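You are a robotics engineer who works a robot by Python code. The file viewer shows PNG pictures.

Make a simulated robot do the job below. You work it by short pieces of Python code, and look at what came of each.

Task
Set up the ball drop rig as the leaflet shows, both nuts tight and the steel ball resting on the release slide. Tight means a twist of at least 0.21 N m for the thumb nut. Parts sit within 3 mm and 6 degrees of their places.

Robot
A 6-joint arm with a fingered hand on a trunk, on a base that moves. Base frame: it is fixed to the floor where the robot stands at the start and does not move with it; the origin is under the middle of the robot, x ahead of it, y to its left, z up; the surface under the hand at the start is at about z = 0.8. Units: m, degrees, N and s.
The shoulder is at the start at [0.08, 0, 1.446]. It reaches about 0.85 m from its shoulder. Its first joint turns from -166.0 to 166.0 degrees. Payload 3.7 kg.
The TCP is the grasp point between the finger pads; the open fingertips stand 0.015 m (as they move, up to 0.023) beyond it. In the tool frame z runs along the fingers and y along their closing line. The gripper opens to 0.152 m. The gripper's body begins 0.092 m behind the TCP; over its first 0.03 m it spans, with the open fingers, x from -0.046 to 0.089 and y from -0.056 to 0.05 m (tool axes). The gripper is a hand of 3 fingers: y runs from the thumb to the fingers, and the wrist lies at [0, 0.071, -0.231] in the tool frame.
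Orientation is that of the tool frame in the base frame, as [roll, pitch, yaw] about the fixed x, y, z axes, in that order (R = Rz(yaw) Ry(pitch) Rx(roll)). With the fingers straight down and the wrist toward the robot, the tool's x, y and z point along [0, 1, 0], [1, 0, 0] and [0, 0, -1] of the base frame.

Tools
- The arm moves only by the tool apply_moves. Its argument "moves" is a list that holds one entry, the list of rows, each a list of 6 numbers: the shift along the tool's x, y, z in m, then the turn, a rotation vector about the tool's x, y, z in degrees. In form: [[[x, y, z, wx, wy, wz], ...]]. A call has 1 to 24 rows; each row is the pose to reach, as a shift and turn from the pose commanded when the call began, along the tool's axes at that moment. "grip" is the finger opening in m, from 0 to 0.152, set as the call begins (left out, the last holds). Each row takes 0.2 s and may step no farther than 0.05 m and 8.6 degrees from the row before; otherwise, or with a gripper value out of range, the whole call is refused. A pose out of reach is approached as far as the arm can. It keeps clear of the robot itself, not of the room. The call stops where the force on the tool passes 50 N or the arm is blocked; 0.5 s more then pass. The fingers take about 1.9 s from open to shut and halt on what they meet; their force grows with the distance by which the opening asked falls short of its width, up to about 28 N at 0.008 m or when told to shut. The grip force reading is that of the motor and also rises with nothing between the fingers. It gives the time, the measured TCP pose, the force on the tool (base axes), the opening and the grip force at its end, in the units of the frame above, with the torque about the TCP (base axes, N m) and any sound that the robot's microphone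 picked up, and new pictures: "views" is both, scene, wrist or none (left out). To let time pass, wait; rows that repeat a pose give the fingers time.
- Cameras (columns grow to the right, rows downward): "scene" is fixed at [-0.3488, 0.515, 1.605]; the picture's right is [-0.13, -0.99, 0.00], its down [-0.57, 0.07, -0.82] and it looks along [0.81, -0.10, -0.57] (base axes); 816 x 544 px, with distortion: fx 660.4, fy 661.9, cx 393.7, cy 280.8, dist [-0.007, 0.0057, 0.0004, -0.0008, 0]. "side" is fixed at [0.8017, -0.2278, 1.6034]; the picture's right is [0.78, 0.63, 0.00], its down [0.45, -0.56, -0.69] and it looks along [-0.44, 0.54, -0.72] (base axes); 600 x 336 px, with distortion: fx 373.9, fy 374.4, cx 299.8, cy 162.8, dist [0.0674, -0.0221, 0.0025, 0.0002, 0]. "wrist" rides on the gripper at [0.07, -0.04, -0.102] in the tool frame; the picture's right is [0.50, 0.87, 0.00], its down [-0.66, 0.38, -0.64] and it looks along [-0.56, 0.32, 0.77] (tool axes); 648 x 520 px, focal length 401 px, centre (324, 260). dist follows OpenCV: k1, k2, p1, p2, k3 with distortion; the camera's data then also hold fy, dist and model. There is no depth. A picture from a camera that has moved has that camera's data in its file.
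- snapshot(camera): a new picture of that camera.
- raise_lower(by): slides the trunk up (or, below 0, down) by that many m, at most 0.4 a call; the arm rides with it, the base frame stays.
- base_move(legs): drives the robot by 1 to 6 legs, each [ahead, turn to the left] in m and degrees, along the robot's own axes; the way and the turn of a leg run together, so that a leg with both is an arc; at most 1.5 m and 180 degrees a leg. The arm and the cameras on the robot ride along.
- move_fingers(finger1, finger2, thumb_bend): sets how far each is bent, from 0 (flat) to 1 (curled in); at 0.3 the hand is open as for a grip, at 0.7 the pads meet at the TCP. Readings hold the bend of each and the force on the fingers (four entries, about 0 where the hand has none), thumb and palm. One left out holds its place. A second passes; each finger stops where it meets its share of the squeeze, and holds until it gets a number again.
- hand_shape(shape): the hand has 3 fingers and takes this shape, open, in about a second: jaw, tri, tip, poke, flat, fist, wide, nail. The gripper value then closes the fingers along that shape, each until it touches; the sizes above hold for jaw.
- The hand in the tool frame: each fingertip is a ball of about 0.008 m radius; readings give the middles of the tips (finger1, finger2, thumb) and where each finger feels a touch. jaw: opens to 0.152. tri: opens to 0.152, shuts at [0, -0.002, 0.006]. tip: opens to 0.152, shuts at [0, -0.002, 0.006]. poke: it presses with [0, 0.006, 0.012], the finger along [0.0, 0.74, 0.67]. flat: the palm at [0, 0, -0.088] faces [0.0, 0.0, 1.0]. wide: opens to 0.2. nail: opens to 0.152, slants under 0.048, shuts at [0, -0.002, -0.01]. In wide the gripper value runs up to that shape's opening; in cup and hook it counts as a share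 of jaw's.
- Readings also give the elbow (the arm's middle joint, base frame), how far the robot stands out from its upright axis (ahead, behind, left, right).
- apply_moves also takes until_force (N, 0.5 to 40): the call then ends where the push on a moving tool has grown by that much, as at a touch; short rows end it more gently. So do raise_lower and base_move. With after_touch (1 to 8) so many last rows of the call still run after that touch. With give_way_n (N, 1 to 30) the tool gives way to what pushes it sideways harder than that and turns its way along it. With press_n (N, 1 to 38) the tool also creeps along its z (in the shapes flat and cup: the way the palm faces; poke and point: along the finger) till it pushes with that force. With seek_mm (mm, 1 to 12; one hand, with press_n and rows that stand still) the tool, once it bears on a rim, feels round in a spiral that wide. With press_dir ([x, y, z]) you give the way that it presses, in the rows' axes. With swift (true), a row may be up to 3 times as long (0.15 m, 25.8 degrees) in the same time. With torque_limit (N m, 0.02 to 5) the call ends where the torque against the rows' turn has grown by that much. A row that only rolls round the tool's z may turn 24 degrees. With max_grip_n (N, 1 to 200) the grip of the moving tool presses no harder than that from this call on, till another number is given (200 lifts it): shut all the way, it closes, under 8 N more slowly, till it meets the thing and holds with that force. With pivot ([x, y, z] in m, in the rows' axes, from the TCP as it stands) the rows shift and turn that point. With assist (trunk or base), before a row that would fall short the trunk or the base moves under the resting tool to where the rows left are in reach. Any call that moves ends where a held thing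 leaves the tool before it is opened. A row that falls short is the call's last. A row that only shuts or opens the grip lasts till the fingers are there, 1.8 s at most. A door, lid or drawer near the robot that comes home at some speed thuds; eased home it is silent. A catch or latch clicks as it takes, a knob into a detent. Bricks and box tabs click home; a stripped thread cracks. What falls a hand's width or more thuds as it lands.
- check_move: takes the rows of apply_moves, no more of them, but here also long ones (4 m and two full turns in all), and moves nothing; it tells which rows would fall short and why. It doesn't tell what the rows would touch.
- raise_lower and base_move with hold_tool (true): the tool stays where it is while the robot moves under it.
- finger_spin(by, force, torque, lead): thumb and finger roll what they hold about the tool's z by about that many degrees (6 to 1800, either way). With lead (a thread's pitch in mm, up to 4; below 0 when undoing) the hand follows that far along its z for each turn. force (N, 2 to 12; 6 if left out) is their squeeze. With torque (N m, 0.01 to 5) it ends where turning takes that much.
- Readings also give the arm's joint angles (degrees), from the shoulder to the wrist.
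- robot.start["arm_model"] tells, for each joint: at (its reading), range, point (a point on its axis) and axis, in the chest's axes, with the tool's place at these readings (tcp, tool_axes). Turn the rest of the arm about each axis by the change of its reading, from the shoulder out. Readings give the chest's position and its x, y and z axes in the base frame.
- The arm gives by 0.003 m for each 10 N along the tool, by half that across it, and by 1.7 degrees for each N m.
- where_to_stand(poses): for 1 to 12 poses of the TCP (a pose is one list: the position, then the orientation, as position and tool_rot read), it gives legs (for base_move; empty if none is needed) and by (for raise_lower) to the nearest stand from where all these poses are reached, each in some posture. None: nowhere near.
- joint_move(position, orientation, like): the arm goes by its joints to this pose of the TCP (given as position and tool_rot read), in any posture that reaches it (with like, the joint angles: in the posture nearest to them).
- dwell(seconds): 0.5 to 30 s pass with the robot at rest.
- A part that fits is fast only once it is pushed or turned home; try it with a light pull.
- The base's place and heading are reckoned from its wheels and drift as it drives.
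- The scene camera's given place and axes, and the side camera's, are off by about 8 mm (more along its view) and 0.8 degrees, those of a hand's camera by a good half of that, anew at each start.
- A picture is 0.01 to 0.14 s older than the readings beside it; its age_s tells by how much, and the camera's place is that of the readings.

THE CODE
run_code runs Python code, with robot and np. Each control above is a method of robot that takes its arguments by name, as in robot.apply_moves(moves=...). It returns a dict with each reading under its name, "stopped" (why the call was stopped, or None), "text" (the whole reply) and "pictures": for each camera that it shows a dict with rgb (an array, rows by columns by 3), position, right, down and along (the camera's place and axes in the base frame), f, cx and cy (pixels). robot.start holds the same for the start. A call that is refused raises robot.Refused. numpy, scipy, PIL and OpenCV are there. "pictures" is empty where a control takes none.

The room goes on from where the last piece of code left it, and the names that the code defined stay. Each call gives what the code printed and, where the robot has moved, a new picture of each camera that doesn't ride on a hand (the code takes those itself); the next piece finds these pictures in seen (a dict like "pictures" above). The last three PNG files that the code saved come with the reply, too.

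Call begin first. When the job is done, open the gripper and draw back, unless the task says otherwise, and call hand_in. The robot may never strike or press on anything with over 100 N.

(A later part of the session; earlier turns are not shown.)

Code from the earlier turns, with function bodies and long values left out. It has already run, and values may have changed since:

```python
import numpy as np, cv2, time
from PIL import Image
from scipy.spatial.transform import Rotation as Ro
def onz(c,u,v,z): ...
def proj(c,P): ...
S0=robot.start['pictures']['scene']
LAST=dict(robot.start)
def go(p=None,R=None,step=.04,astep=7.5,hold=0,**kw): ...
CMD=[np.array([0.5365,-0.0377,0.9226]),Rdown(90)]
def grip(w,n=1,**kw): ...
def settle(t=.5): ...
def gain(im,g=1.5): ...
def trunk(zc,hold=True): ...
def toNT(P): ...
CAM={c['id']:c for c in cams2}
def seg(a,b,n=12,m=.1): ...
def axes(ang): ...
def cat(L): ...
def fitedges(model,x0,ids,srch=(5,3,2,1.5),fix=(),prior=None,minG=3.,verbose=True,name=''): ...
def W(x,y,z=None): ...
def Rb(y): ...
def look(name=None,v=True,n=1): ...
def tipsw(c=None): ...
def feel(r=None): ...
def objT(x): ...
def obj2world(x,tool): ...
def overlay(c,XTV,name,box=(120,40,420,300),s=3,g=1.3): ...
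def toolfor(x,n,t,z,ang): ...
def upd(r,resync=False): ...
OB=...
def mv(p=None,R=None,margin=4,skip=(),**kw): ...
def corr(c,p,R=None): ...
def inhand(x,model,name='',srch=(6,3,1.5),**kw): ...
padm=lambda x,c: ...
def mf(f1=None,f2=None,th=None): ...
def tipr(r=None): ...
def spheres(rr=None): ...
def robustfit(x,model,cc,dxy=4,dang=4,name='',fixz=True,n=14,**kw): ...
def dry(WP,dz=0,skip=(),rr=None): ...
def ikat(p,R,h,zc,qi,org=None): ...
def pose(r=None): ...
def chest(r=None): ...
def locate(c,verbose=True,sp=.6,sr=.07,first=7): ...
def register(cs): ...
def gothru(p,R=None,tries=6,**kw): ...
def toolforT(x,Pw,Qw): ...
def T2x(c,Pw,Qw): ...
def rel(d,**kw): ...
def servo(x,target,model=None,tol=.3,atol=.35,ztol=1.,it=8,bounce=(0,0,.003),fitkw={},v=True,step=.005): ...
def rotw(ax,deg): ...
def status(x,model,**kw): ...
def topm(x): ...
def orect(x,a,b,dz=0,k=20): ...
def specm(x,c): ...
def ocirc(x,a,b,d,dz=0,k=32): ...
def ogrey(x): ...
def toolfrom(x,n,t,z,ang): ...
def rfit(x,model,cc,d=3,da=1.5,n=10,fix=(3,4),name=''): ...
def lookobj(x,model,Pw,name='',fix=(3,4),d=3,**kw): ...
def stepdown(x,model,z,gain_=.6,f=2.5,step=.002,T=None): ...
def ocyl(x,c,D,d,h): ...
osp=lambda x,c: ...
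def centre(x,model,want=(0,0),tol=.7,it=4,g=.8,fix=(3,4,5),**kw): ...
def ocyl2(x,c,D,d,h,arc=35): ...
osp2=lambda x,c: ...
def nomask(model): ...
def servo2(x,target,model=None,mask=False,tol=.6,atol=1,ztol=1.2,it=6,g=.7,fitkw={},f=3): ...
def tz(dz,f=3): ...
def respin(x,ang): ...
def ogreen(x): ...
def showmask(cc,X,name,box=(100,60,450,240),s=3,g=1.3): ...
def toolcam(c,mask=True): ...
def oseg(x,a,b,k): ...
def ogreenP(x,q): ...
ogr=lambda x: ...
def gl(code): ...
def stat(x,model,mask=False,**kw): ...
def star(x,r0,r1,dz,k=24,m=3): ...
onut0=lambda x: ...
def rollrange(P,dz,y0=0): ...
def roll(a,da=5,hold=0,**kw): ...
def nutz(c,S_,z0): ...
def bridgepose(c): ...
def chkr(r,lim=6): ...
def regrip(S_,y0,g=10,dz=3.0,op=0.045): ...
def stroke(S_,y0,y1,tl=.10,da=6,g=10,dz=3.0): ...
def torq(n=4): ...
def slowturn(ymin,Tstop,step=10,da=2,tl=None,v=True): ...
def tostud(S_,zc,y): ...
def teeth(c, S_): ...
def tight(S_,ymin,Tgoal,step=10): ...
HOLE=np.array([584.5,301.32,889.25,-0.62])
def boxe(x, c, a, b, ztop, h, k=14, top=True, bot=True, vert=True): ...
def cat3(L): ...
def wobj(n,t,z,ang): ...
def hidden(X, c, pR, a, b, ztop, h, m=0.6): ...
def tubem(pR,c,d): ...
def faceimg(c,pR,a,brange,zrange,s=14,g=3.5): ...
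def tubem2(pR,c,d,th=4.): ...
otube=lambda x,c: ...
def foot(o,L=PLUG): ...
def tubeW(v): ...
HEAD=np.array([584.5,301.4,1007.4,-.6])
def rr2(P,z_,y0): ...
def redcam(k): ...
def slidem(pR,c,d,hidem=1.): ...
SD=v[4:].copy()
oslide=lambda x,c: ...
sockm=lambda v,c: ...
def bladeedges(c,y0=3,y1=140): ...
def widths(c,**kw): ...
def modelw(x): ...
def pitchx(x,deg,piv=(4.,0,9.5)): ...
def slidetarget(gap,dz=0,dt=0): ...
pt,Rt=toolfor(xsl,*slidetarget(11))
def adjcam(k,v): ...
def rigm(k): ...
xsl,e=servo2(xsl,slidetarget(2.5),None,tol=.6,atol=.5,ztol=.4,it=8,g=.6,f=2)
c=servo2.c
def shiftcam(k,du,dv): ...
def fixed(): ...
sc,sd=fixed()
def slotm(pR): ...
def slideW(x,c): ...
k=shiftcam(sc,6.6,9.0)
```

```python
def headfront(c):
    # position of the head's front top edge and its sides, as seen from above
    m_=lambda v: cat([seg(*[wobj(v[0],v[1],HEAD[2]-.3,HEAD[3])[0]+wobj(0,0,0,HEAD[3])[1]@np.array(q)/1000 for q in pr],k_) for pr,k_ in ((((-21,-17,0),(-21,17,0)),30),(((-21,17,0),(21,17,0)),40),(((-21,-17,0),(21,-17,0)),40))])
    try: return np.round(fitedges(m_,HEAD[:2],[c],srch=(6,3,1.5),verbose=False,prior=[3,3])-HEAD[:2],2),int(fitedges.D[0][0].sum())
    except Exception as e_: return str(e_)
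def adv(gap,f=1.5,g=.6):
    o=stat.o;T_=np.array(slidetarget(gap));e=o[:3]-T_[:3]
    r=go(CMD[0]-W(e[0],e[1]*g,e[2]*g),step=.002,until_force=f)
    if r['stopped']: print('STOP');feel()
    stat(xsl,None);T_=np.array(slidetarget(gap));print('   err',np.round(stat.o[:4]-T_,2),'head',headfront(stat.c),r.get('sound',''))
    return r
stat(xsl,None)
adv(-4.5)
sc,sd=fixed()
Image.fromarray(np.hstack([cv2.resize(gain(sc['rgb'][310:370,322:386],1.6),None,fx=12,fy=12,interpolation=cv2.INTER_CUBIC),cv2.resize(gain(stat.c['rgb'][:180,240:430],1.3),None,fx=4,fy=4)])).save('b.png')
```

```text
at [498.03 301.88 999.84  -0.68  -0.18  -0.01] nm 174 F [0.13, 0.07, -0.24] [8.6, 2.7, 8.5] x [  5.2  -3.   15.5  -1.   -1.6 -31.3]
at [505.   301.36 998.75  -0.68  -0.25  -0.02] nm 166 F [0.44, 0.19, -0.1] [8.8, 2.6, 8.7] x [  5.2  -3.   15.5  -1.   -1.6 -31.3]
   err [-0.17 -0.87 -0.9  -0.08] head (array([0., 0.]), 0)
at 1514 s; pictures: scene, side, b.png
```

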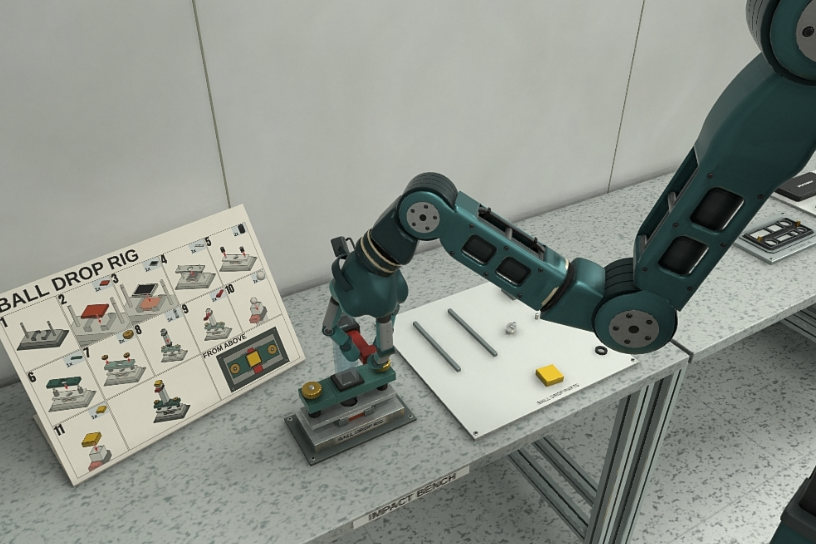

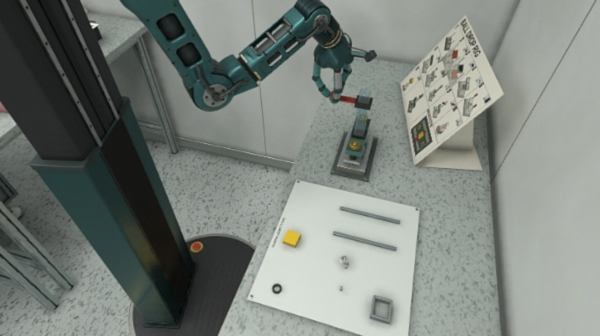

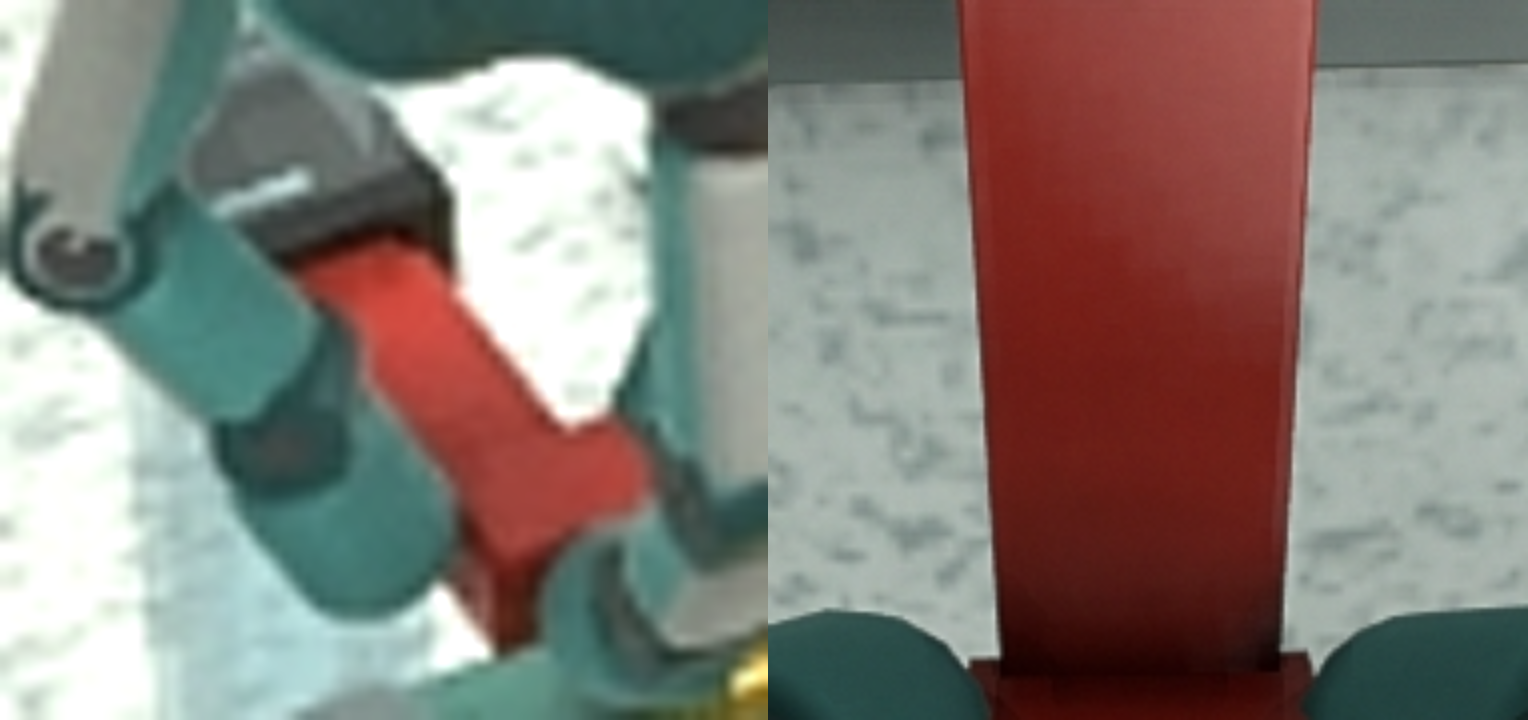

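```python
for g_ in (-12,-20,-28):
    r=adv(g_)
    if r['stopped']: break
sc,sd=fixed()
Image.fromarray(np.hstack([cv2.resize(gain(sc['rgb'][305:365,322:386],1.6),None,fx=12,fy=12,interpolation=cv2.INTER_CUBIC),overlay(stat.c,[boxe(wobj(*HEAD),stat.c,42,34,0,16.5),slidem(slideW(xsl,stat.c),stat.c,SD)],None,box=(235,0,200,180),s=4)])).save('b.png')
```

```text
at [513.59 302.47 999.45  -0.67  -0.18   0.01] nm 157 F [0.15, 0.03, -0.05] [8.9, 2.6, 8.7] x [  5.2  -3.   15.5  -1.   -1.6 -31.3]
   err [ 0.92  0.32 -0.2  -0.07] head (array([ 0.25, -0.  ]), 30) 
at [520.04 302.21 999.46  -0.68  -0.22   0.  ] nm 142 F [0.01, -0.24, -0.06] [8.7, 2.6, 8.7] x [  5.2  -3.   15.5  -1.   -1.6 -31.3]
   err [-0.64  0.14 -0.19 -0.08] head (array([0.07, 0.27]), 41) 
at [529.73 303.34 999.76  -0.68  -0.2    0.  ] nm 131 F [-0.11, 0.21, 0.04] [8.9, 2.7, 8.6] x [  5.2  -3.   15.5  -1.   -1.6 -31.3]
   err [ 1.06  1.35  0.11 -0.08] head (array([0.9 , 0.71]), 55)
at 1519 s; pictures: scene, side, b.png
```

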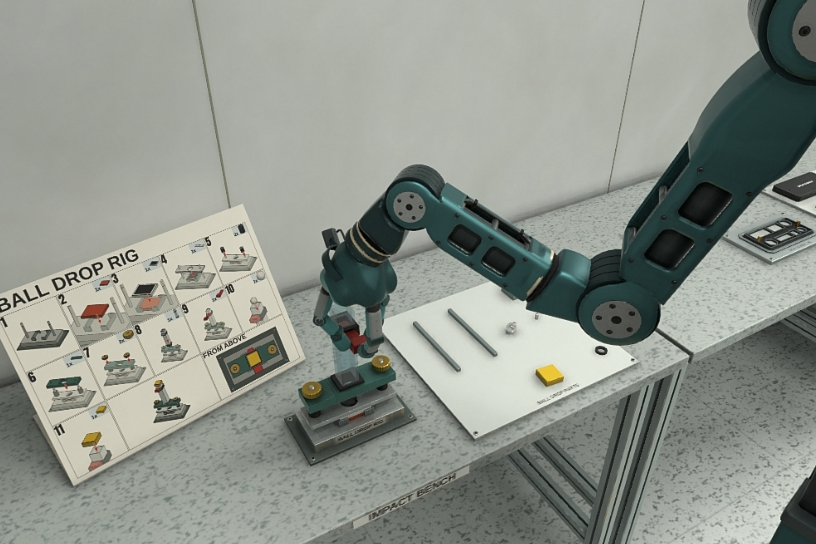

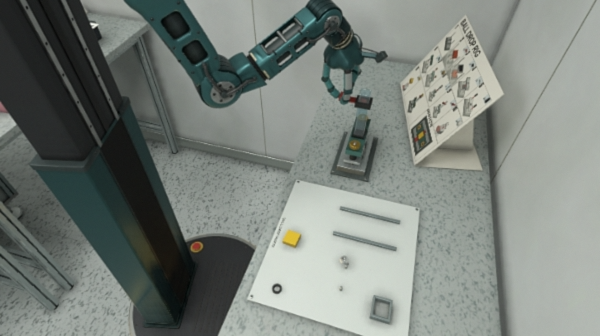

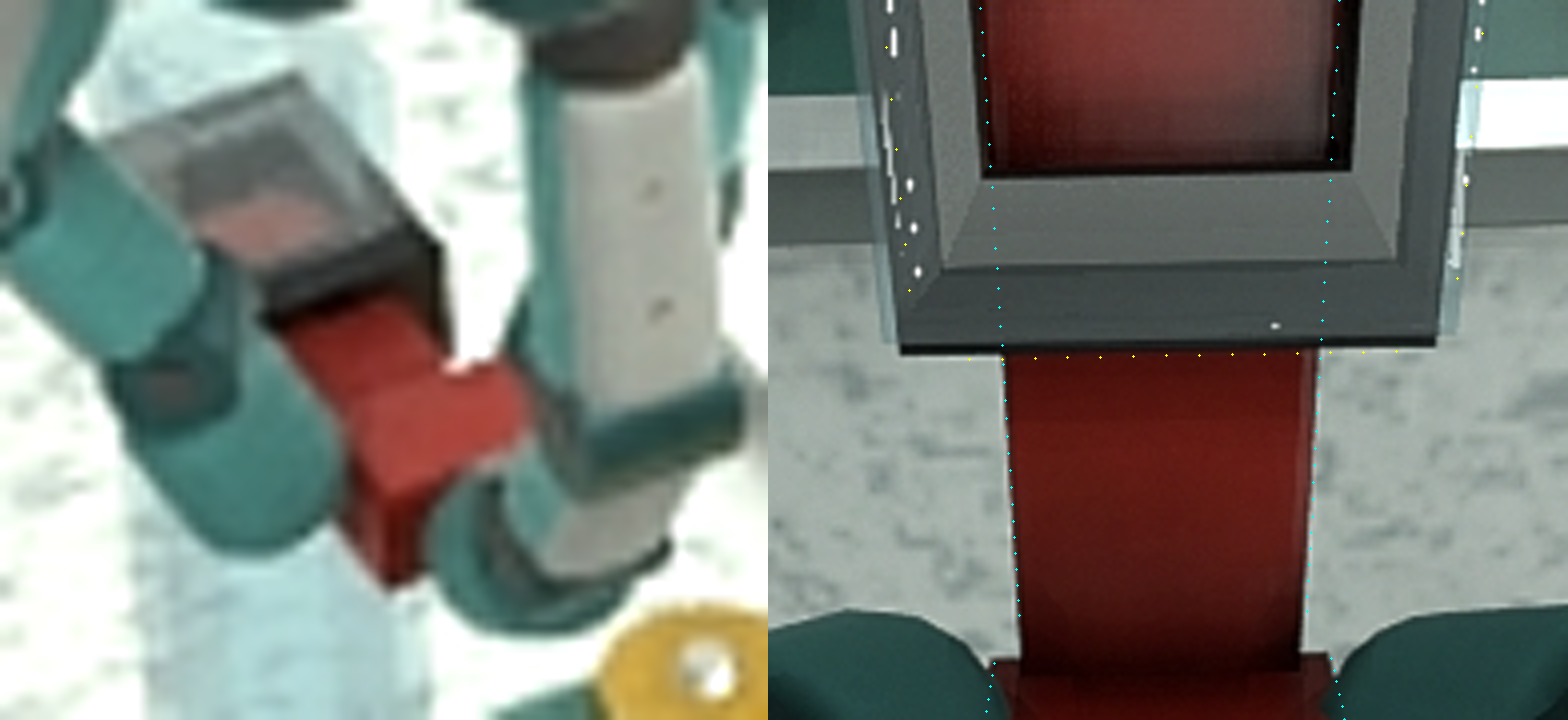

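```python
for g_ in (-35,-42):
    r=adv(g_)
    if r['stopped']: break
feel()
sc,sd=fixed()
Image.fromarray(np.hstack([cv2.resize(gain(sc['rgb'][300:360,318:382],1.6),None,fx=12,fy=12,interpolation=cv2.INTER_CUBIC),overlay(stat.c,[boxe(wobj(*HEAD),stat.c,42,34,0,16.5),slidem(slideW(xsl,stat.c),stat.c,SD)],None,box=(215,0,240,240),s=3)])).save('b.png')
```

```text
at [ 536.04  301.76 1000.44   -0.67   -0.18    0.01] nm 117 F [-0.48, 0.23, -0.18] [8.8, 2.7, 8.7] x [  5.2  -3.   15.5  -1.   -1.6 -31.3]
   err [ 0.37 -0.15  0.79 -0.07] head (array([-0.87,  0.05]), 75) 
at [541.44 301.41 999.19  -0.67  -0.24   0.01] nm 108 F [-0.09, 0.06, 0.38] [9.1, 2.5, 9.0] x [  5.2  -3.   15.5  -1.   -1.6 -31.3]
   err [-1.23 -0.42 -0.46 -0.07] head (array([ 0.19, -0.05]), 87) 
t 1523.0 bp [ 534.7  301.4 1014.6] -32.1 F [-0.09, 0.06, 0.38] T [0.0, 0.0, 0.03] open 0.022 gf 7.4 ff [9.1, 2.5, 9.0, 0.0] 
   tips [[18.3, 11.3, 5.9], [-9.1, 4.9, 5.3], [-0.4, -21.9, 6.4]] touch [[0.0146, 0.0056, 0.0062], [-0.0036, 0.0022, 0.0062], [0.0031, -0.0164, 0.006]]
at 1523 s; pictures: scene, side, b.png
```

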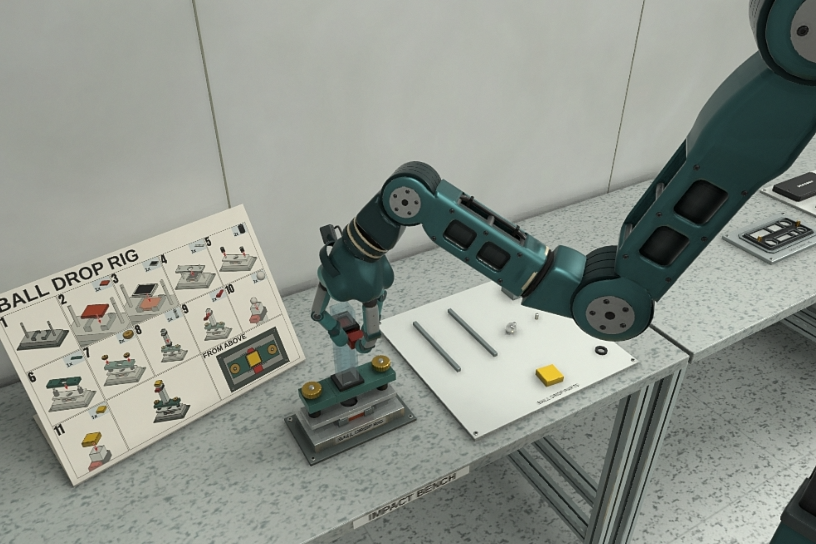

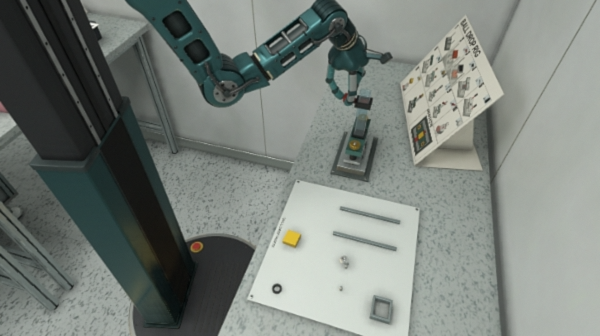

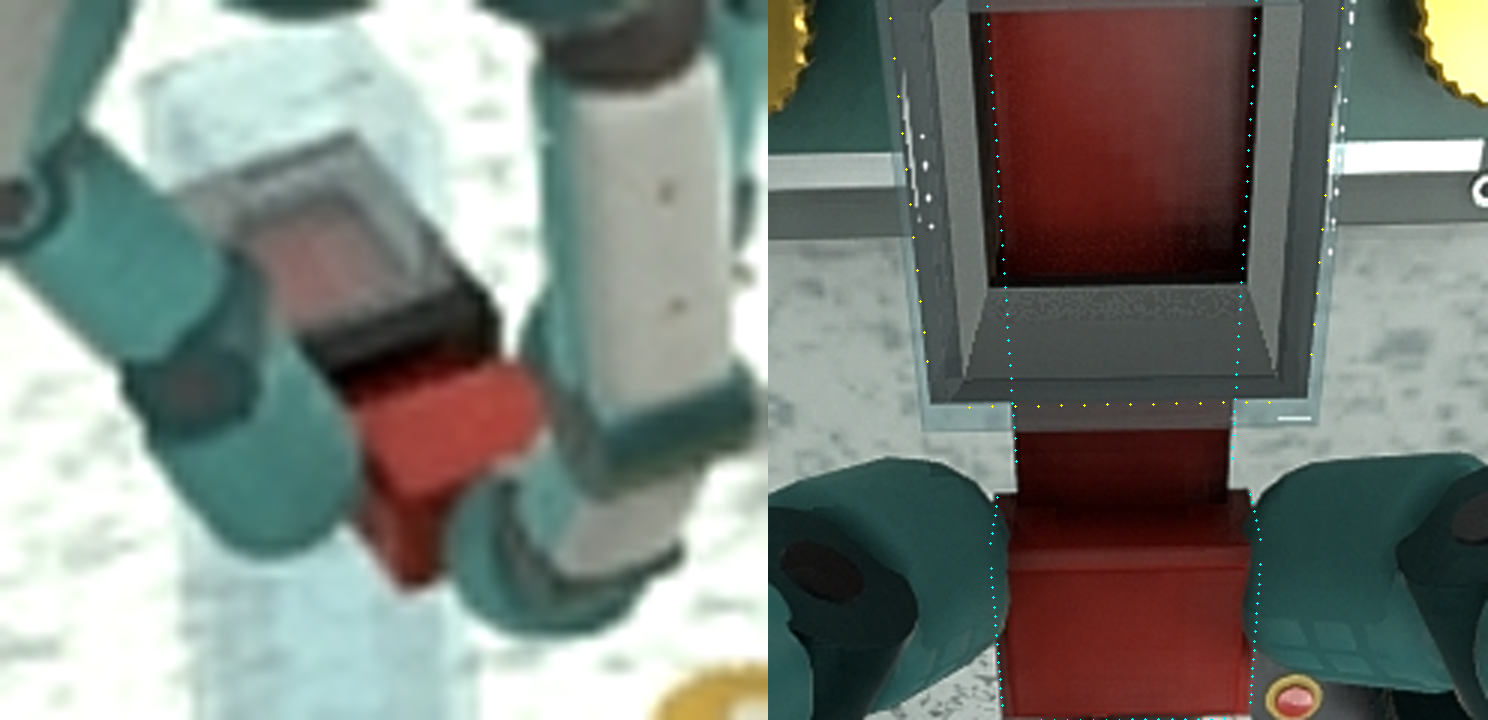

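```python
mf(None,0.645,None);feel()
mf(0.5,None,0.5);settle();feel()
def slidepose(c,x0):
    m_=lambda v,k: slidem((W(*v[:3]),wobj(0,0,0,v[3])[1]),k,SD)
    k=redcam(c)
    def m2(v,k):
        X,T,V=m_(v,k);return X,T,V&~hidden(X,k,wobj(*HEAD),42,34,0,16.5,1.)&~hidden(X,k,wobj(*HEAD),28.5,28.5,24,24,.5)
    v=fitedges(m2,x0,[k],srch=(5,3,1.5),fix=(2,),verbose=False);slidepose.m=m2(v,k);return v
c=look();sv=slidepose(c,np.r_[stat.o[:2],999.4,-.6]);print(np.round(sv,2),headfront(c),np.round(tipsw(c),1))
overlay(c,[boxe(wobj(*HEAD),c,42,34,0,16.5),slidepose.m],'b.png',box=(180,0,300,330),s=3)
```

```text
t 1524.0 bp [ 534.7  301.4 1014.5] -32.0 F [-0.12, 0.16, 0.27] T [-0.01, -0.02, 0.03] open 0.0225 gf 8.8 ff [8.1, 0.0, 8.3, 0.0] 
   tips [[18.3, 11.3, 5.9], [-14.1, 8.6, 5.8], [-0.4, -21.9, 6.4]] touch [[0.0151, 0.0061, 0.0061], None, [0.0034, -0.0175, 0.0064]]  
t 1525.8 bp [ 534.7  301.4 1014.5] -32.1 F [-0.2, -0.02, 0.0] T [0.0, -0.03, -0.03] open 0.0591 gf 0.0 ff [0.0, 0.0, 0.0, 0.0] 
   tips [[33.7, 19.3, 5.7], [-16.9, 10.5, 6.4], [-0.7, -46.3, 6.5]] touch None  
id 439 n 266 px 0.032 true-meas [ 0.07  0.23 -0.22  0.02  0.09  0.09] true-cmd [-1.5 -1.6 -1.6]
[542.83 302.09 999.4   -1.18] (array([ 0.26, -0.12]), 88) [[ 555.8  261.3 1009.4]
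 [ 515.2  301.6 1007.1]
 [ 559.   341.2 1008.7]]
at 1526 s; pictures: scene, side, b.png
```

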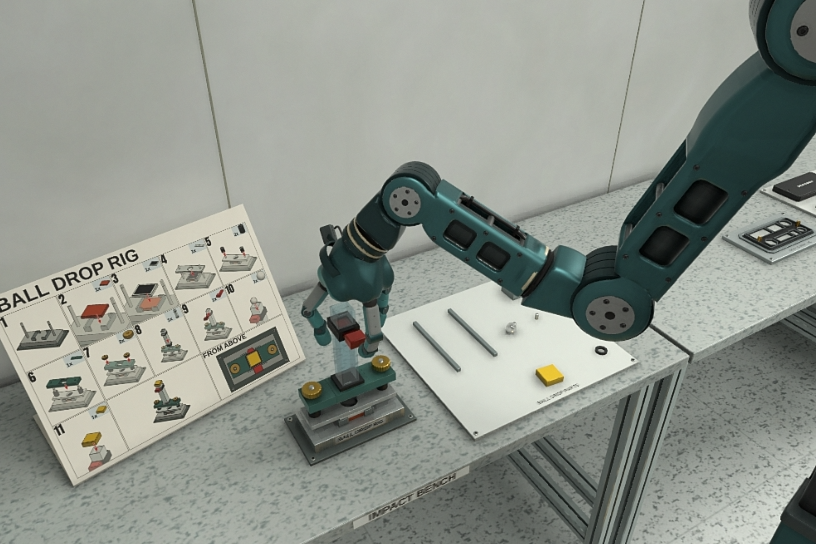

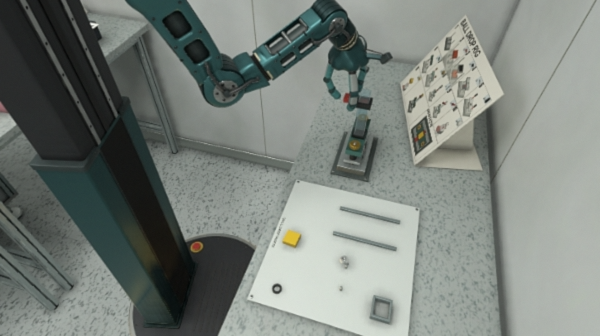

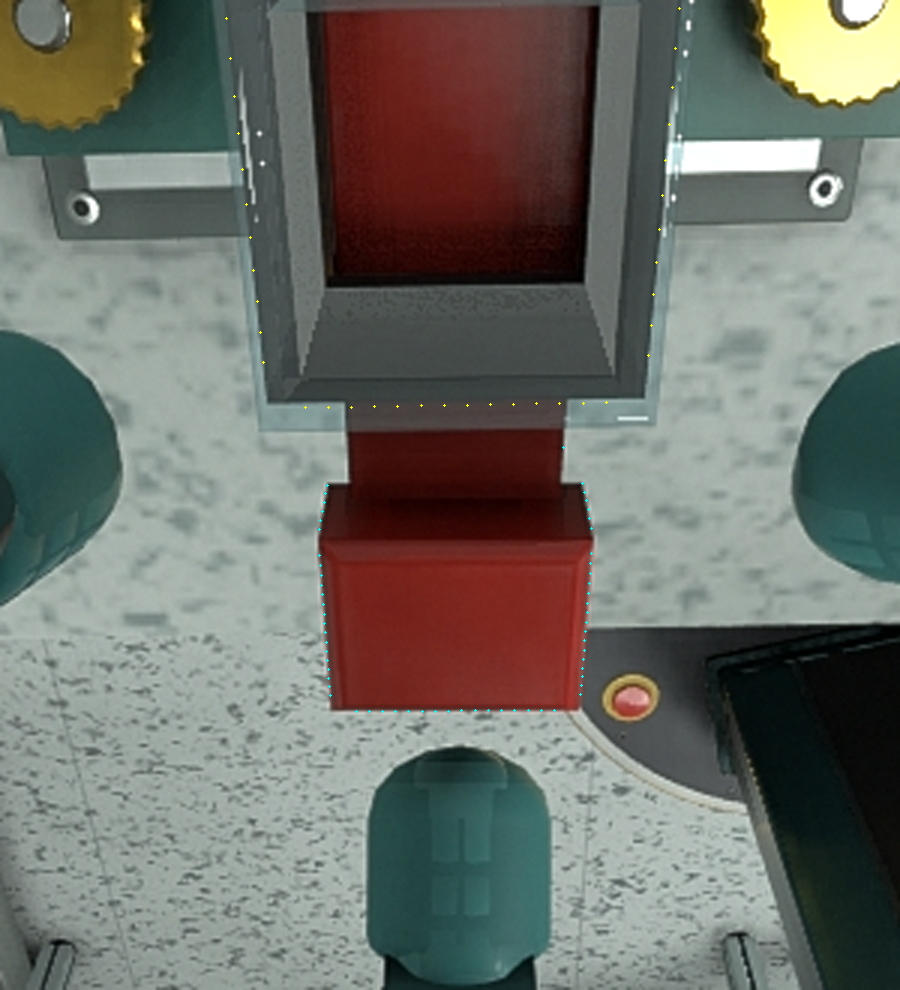

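```python
u_,v_=axes(HEAD[3])
r=go(CMD[0]+u_*.016-[0,0,.0015],step=.002,until_force=1.5);feel()
c=look(v=False);sv=slidepose(c,sv+[5.4,0,0,0]);tw=tipsw(c);print(np.round(sv,2),headfront(c),np.round(tw[1],1))
for k in range(3):
    rem=HEAD[0]+.2-31-sv[0]
    if rem<.3 or r['stopped']: break
    free=max(sv[0]-10-7.3-tw[1,0],0)
    r=go(CMD[0]+u_*(rem+free+.2)/1000,step=.001,until_force=1.5)
    c=look(v=False);tw=tipsw(c);sv=slidepose(c,np.r_[max(sv[0],tw[1,0]+17.3),sv[1:]]);print(np.round(sv,2),headfront(c),np.round(tw[1],1),LAST['mean force'],LAST['finger forces'],r['stopped'],r.get('sound',''))
overlay(c,[boxe(wobj(*HEAD),c,42,34,0,16.5),slidepose.m],'b.png',box=(180,0,300,330),s=3)
```

```text
t 1528.6 bp [ 551.5  301.3 1013.7] -32.0 F [-0.5, 0.4, -0.2] T [0.0, 0.02, -0.03] open 0.0651 gf 0.0 ff [0.0, 0.0, 0.0, 0.0] 
   tips [[40.2, 22.7, 5.3], [-16.9, 10.5, 6.4], [-0.7, -46.3, 6.5]] touch None  
[562.82 301.7  999.4   -0.97] (array([ 0.19, -0.09]), 96) [ 531.9  301.1 1006.2]
at 1529 s; pictures: scene, side, b.png
```

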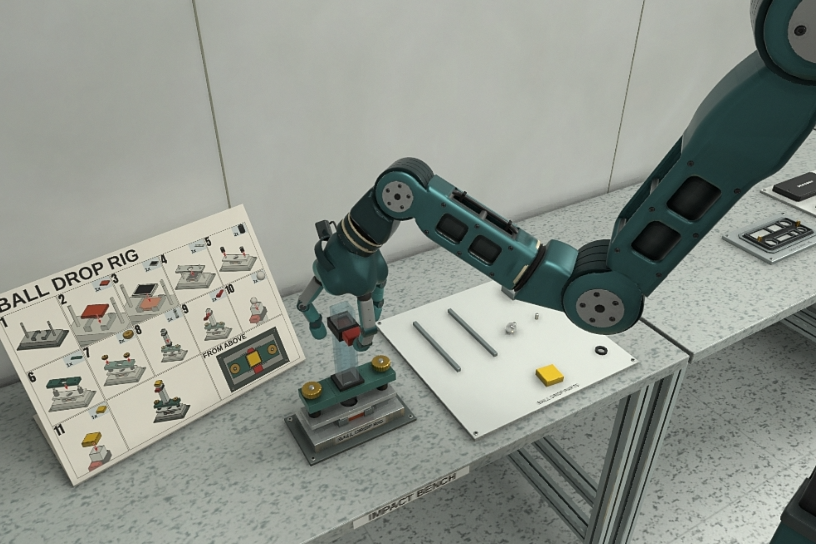

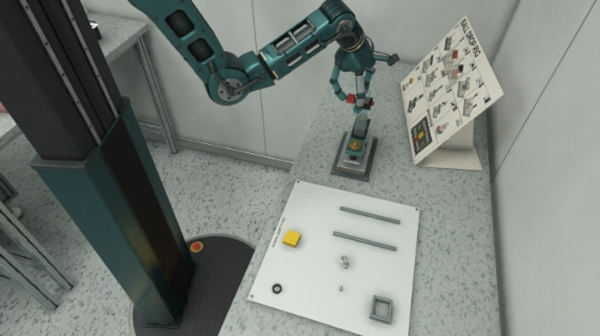

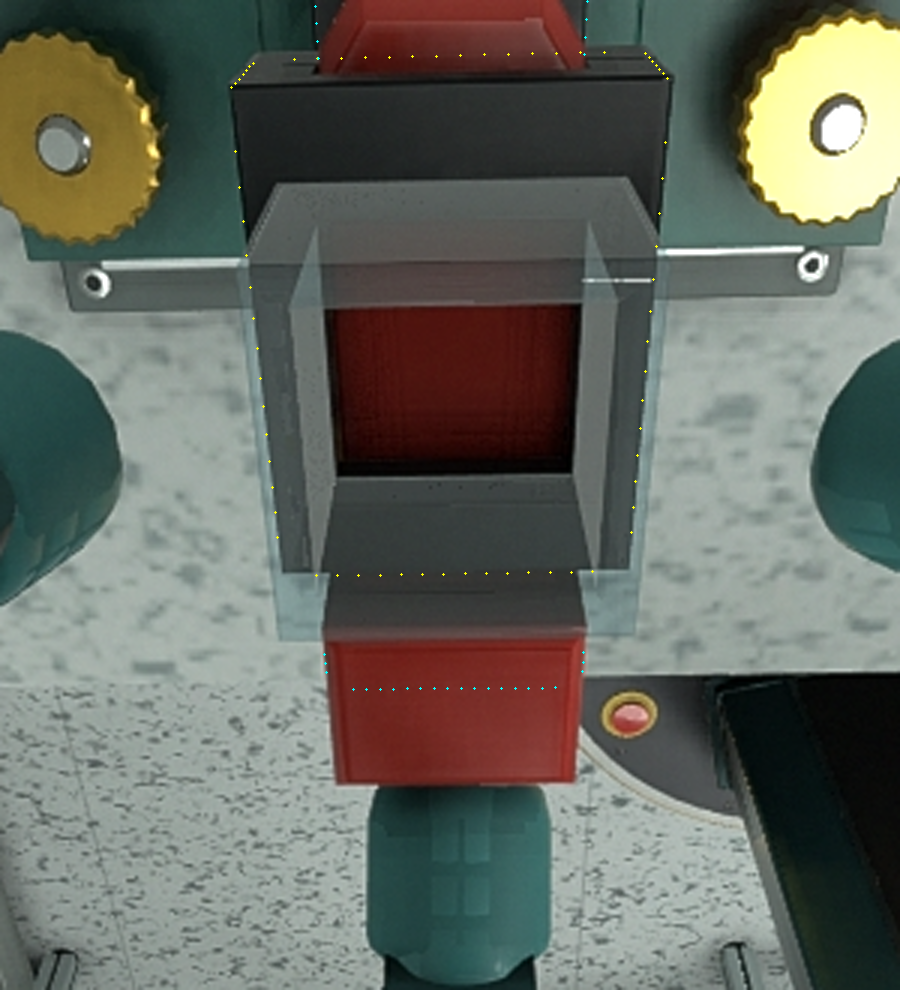

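```python
def rearedge(c):
    im=c['rgb'].astype(float);Rr=im[...,0]-.5*(im[...,1]+im[...,2]);out=[]
    u0=proj(c,W(545,301.6,1011.7))[0];xs_=range(int(u0[0])-25,int(u0[0])+26,5)
    for xx in xs_:
        col=Rr[:,xx-1:xx+2].mean(1);y0=int(u0[1])-12
        ref=np.median(col[y0-6:y0]);k=y0+np.argmax(col[y0:]<.5*ref);yy=k-1+(col[k-1]-.5*ref)/(col[k-1]-col[k]);out.append(toNT(onz(c,xx,yy,1.0117))[0]*1000)
    return float(np.median(out))
print(rearedge(CAM[439])+10,rearedge(c)+10)
for k in range(4):
    hc=rearedge(c)+10;hf=headfront(c)[0][0];rem=HEAD[0]+hf-31-hc;print('handle',round(hc,2),'head',hf,'rem',round(rem,2))
    if rem<.35: break
    free=max(hc-10-7.3-tipsw(c)[1,0],0)
    r=go(CMD[0]+u_*(rem+free+.2)/1000,step=.001,until_force=1.5)
    c=look(v=False);print(np.round(tipsw(c)[1],1),LAST['mean force'],LAST['finger forces'],r['stopped'],r.get('sound',''))
    if r['stopped']: break
print(rearedge(c)+10,headfront(c))
overlay(c,[boxe(wobj(*HEAD),c,42,34,0,16.5)],'b.png',box=(180,0,300,330),s=3)
```

```text
543.1245336337417 550.5327640591598
handle 550.53 head 0.19 rem 3.16
[ 536.3  302.2 1006.1] [-0.15, -0.22, 0.37] [0.0, 0.1, 0.0, 0.0, 0.0, 0.0] None 
handle 554.31 head -2.13 rem -2.94
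554.3110314246719 (array([-2.13, -0.04]), 109)
at 1531 s; pictures: scene, side, b.png
```

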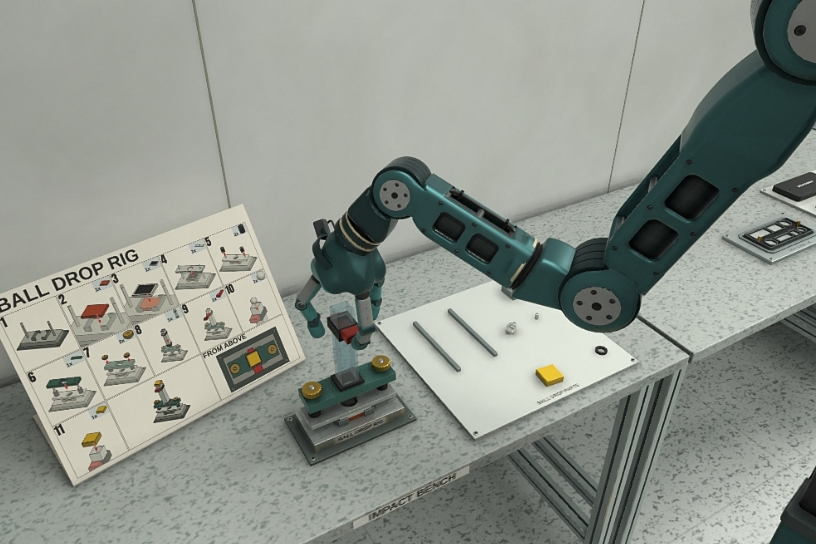

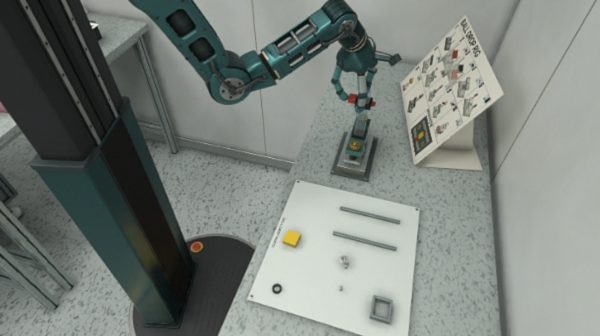

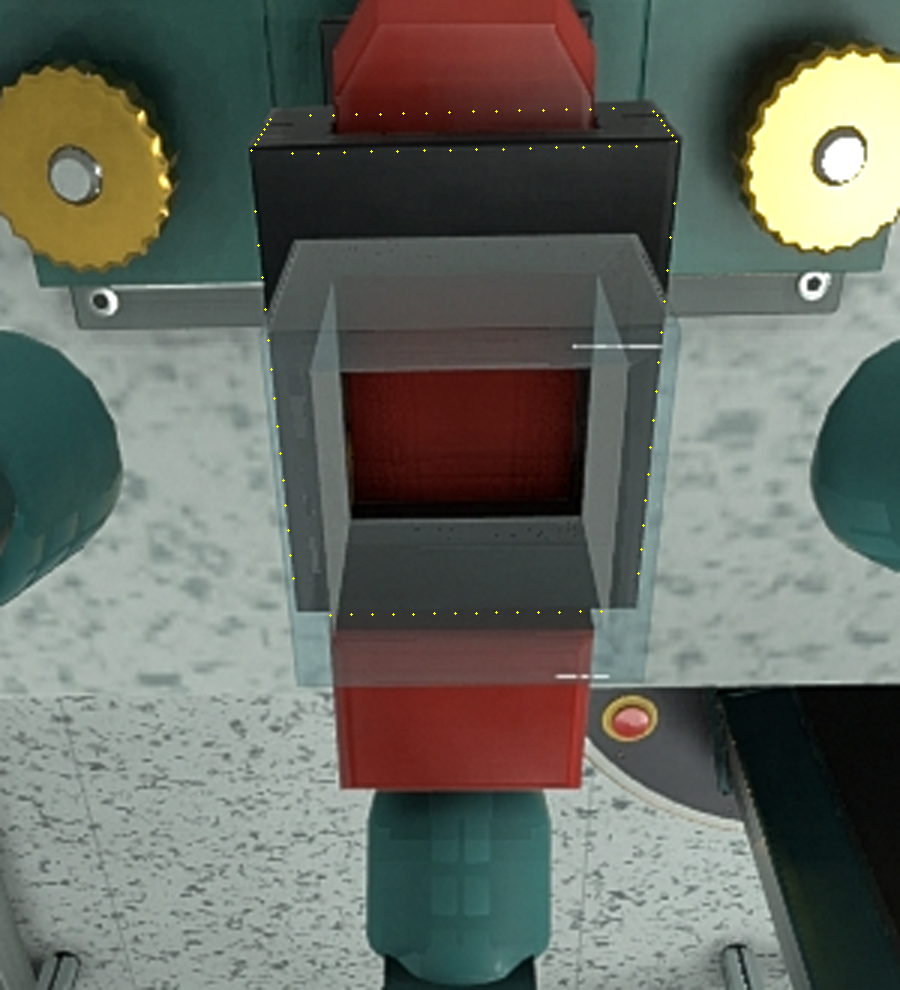

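```python
r=gothru(CMD[0]-u_*.007,step=.003);
OB['handle']=('b',554,301.7,-.6,20,26,998,1013);OB['nose']=('b',611,301.2,-.6,12,21,998,1004)
mv(CMD[0]+[0,0,.05],margin=1,step=.01)
mv(W(570,301.4,1068),Rb(-30));upd(settle(),True)
c1=look()
mv(W(575,301.4,1068),Rb(35))
c2=look()
def both(v,k):
    pR=(W(*v[:3]),wobj(0,0,0,v[3])[1]);sR=(W(*v[4:7]),wobj(0,0,0,v[7])[1])
    A=list(boxe(pR,k,42,34,0,16.5));A[2]=A[2]&~hidden(A[0],k,sR,20,26,13,13,.5)
    B_=list(slidem(sR,k,SD));B_[2]=B_[2]&~hidden(B_[0],k,pR,42,34,0,16.5,1.)&~hidden(B_[0],k,pR,28.5,28.5,24,24,.5)
    return cat3([A,B_,boxe(pR,k,28.3,28.3,24,1,bot=False,vert=False)])
v=fitedges(both,np.r_[584.8,301.4,1007.4,-.6,553.8,301.7,999.3,-.8],[c1,c2],srch=(3,2,1.5),name='both')
Image.fromarray(np.hstack([overlay(k,both(v,k),None,box=b_,s=4,g=1.5) for k,b_ in ((c1,(260,10,150,200)),(c2,(240,30,200,200)))])).save('b.png')
```

```text
id 442 n 145 px 0.027 true-meas [-0.7   0.46  0.14 -0.07  0.02 -0.06] true-cmd [-0.9  0.4  0.1]
id 443 n 117 px 0.036 true-meas [-0.21  0.14  0.66  0.09 -0.02  0.08] true-cmd [-1.4 -0.5  2.7]
both [ 585.15  301.32 1007.53   -0.62  553.82  302.26  998.46   -1.26] n [170, 168] med px 0.22
at 1538 s; pictures: scene, side, b.png
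```

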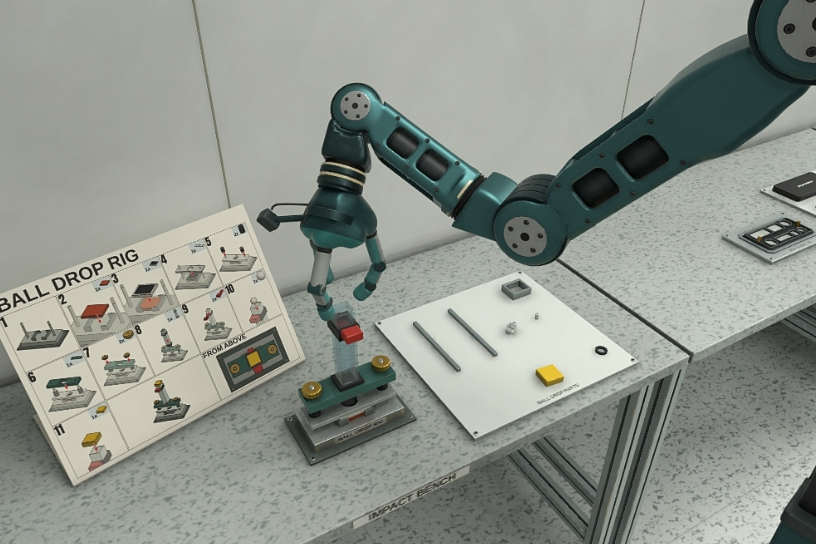

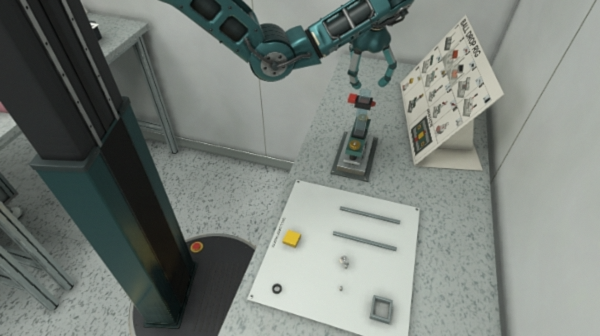

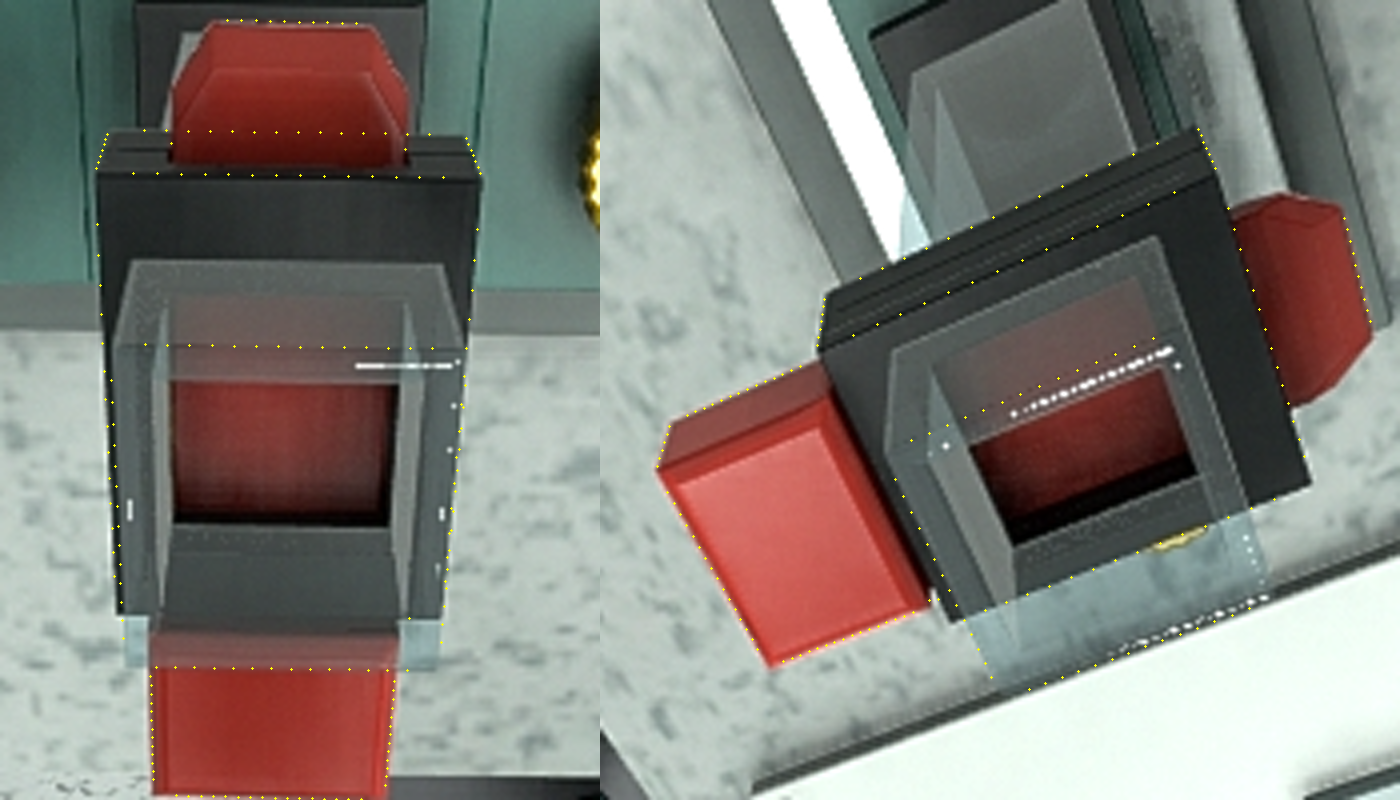

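```python
HEAD=np.r_[v[:2],1007.45,-.62];SLIDEF=v[4:].copy()
grip(0.05)
mv(W(590,200,1068),Rb(0))
mv(W(625,0,960),Rb(-10))
trunk(1.42)
dry([(W(625.5,-60.7,880),Rb(-5)),(W(625.5,-60.7,860),Rb(24)),(W(625.5,-60.7,824.5),Rb(24))],rr=24,skip=('ball',))
mv(W(625.5,-60.7,885),Rb(-25));upd(settle(),True);b1=look()
mv(W(625.5,-60.7,860),Rb(24));b2=look('a.png')
def sphm(P,r_,k,n=40):
    v_=P-k['position'];d=np.linalg.norm(v_);v_=v_/d;a=np.cross(v_,[0,0,1.]);a/=np.linalg.norm(a);b=np.cross(v_,a);t_=np.linspace(0,2*np.pi,n,endpoint=False)[:,None];r_=r_/1000
    return P-v_*r_*r_/d+r_*np.sqrt(1-(r_/d)**2)*(np.cos(t_)*a+np.sin(t_)*b),-np.sin(t_)*a+np.cos(t_)*b
ims=[]
for k in (b1,b2):
    u=proj(k,W(625.5,-60.7,818.5))[0].astype(int);ims.append(overlay(k,sphm(W(625.5,-60.7,818.5),10,k),None,box=(u[0]-50,u[1]-50,100,100),s=7,g=1.1))
Image.fromarray(np.hstack(ims)).save('b.png')
```

```text
[626. -61. 880.] [  31.   23.   73.   40. -103.   83.] [('pin1', 46.8), ('railR', 58.4), ('pin2', 66.2)]
[626. -61. 860.] [  29.   30.   56.   32. -111.   55.] [('pin1', 30.4), ('railR', 44.2), ('pin2', 49.7)]
[626. -61. 824.] [  29.   33.   43.   30. -102.   49.] [('pin1', 9.0), ('railR', 26.4), ('pin2', 35.6)]
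id 444 n 14 px 0.031 true-meas [ 0.44 -0.38 -0.01  0.   -0.02  0.05] true-cmd [ 0.4 -0.4 -0. ]
id 445 n 118 px 0.054 true-meas [ 0.68 -1.38 -0.21 -0.06 -0.18 -0.08] true-cmd [ 0.3 -1.6 -3.7]
at 1549 s; pictures: scene, side, a.png, b.png
```

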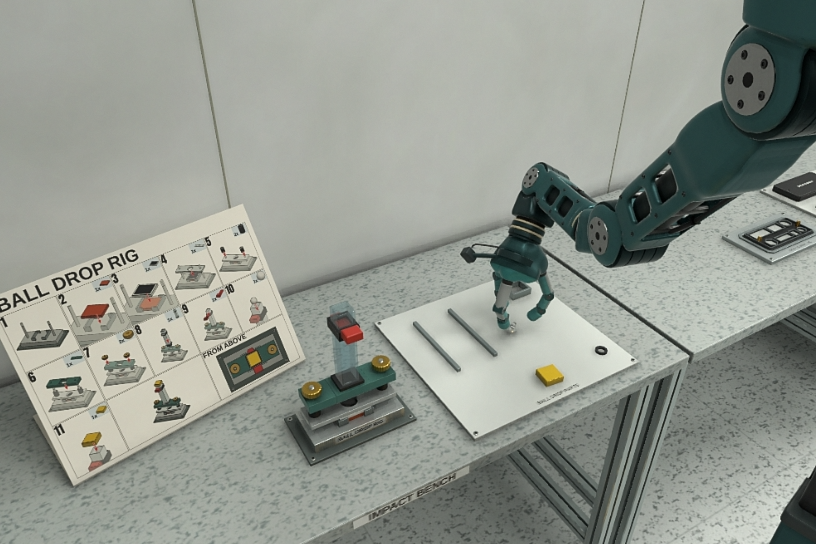

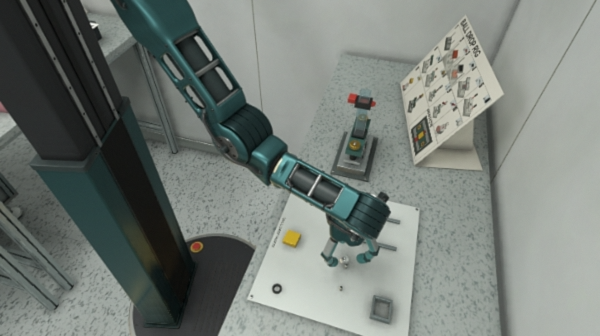

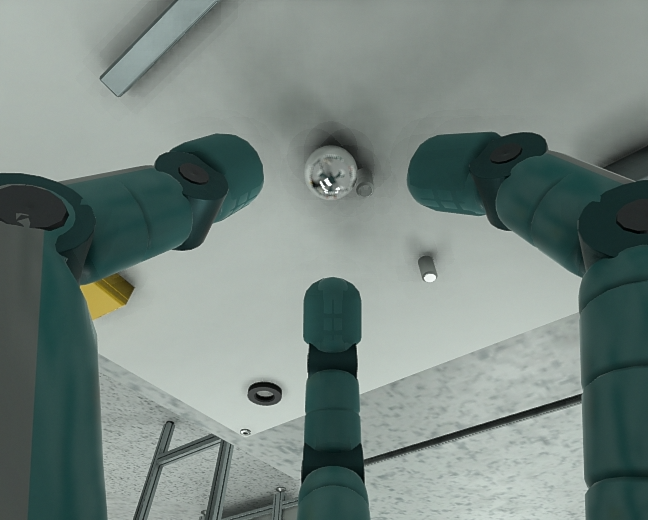

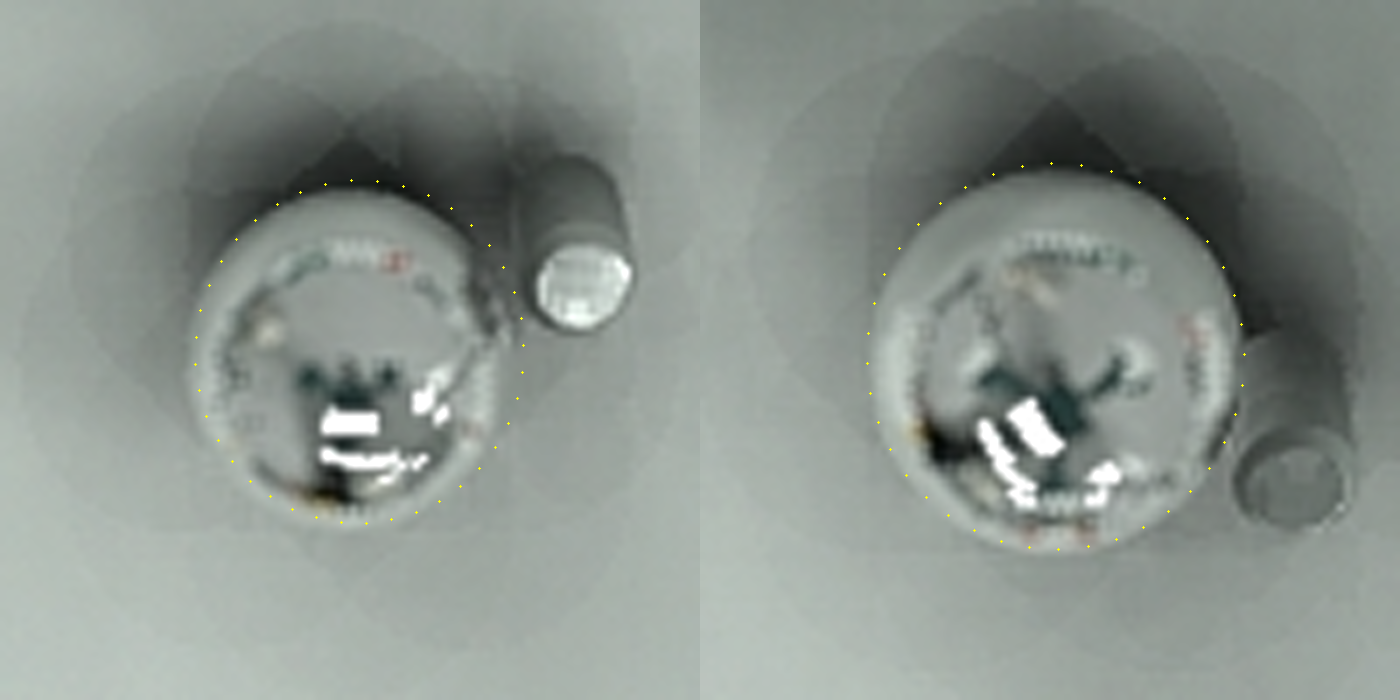

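```python
import inspect
c=look('w.png');feel()
print(np.round(toNT(c['tool'][0])*1000,1),c['nm'],tipsw(c))
sc,sd=fixed();Image.fromarray(sc['rgb']).save('sc.png');Image.fromarray(sd['rgb']).save('sd.png')
```

```text
id 446 n 118 px 0.054 true-meas [ 0.82 -1.42 -0.29 -0.01 -0.1   0.07] true-cmd [ 0.3 -1.6 -3.8]
t 1549.3 bp [624.9 -60.7 856.5] 23.6 F [-0.28, 0.04, 0.0] T [0.01, -0.01, 0.0] open 0.0499 gf 0.1 ff [0.0, 0.0, 0.0, 0.0] 
   tips [[28.9, 16.3, 6.2], [-28.9, 16.9, 6.1], [-0.5, -32.9, 5.8]] touch None  
[625.1 -62.3 856.2] 118 [[658.1677 -65.625  850.1614]
 [605.4793 -89.3972 850.0013]
 [611.4761 -32.3832 850.3595]]
at 1549 s; pictures: scene, side, w.png, sc.png, sd.png
```

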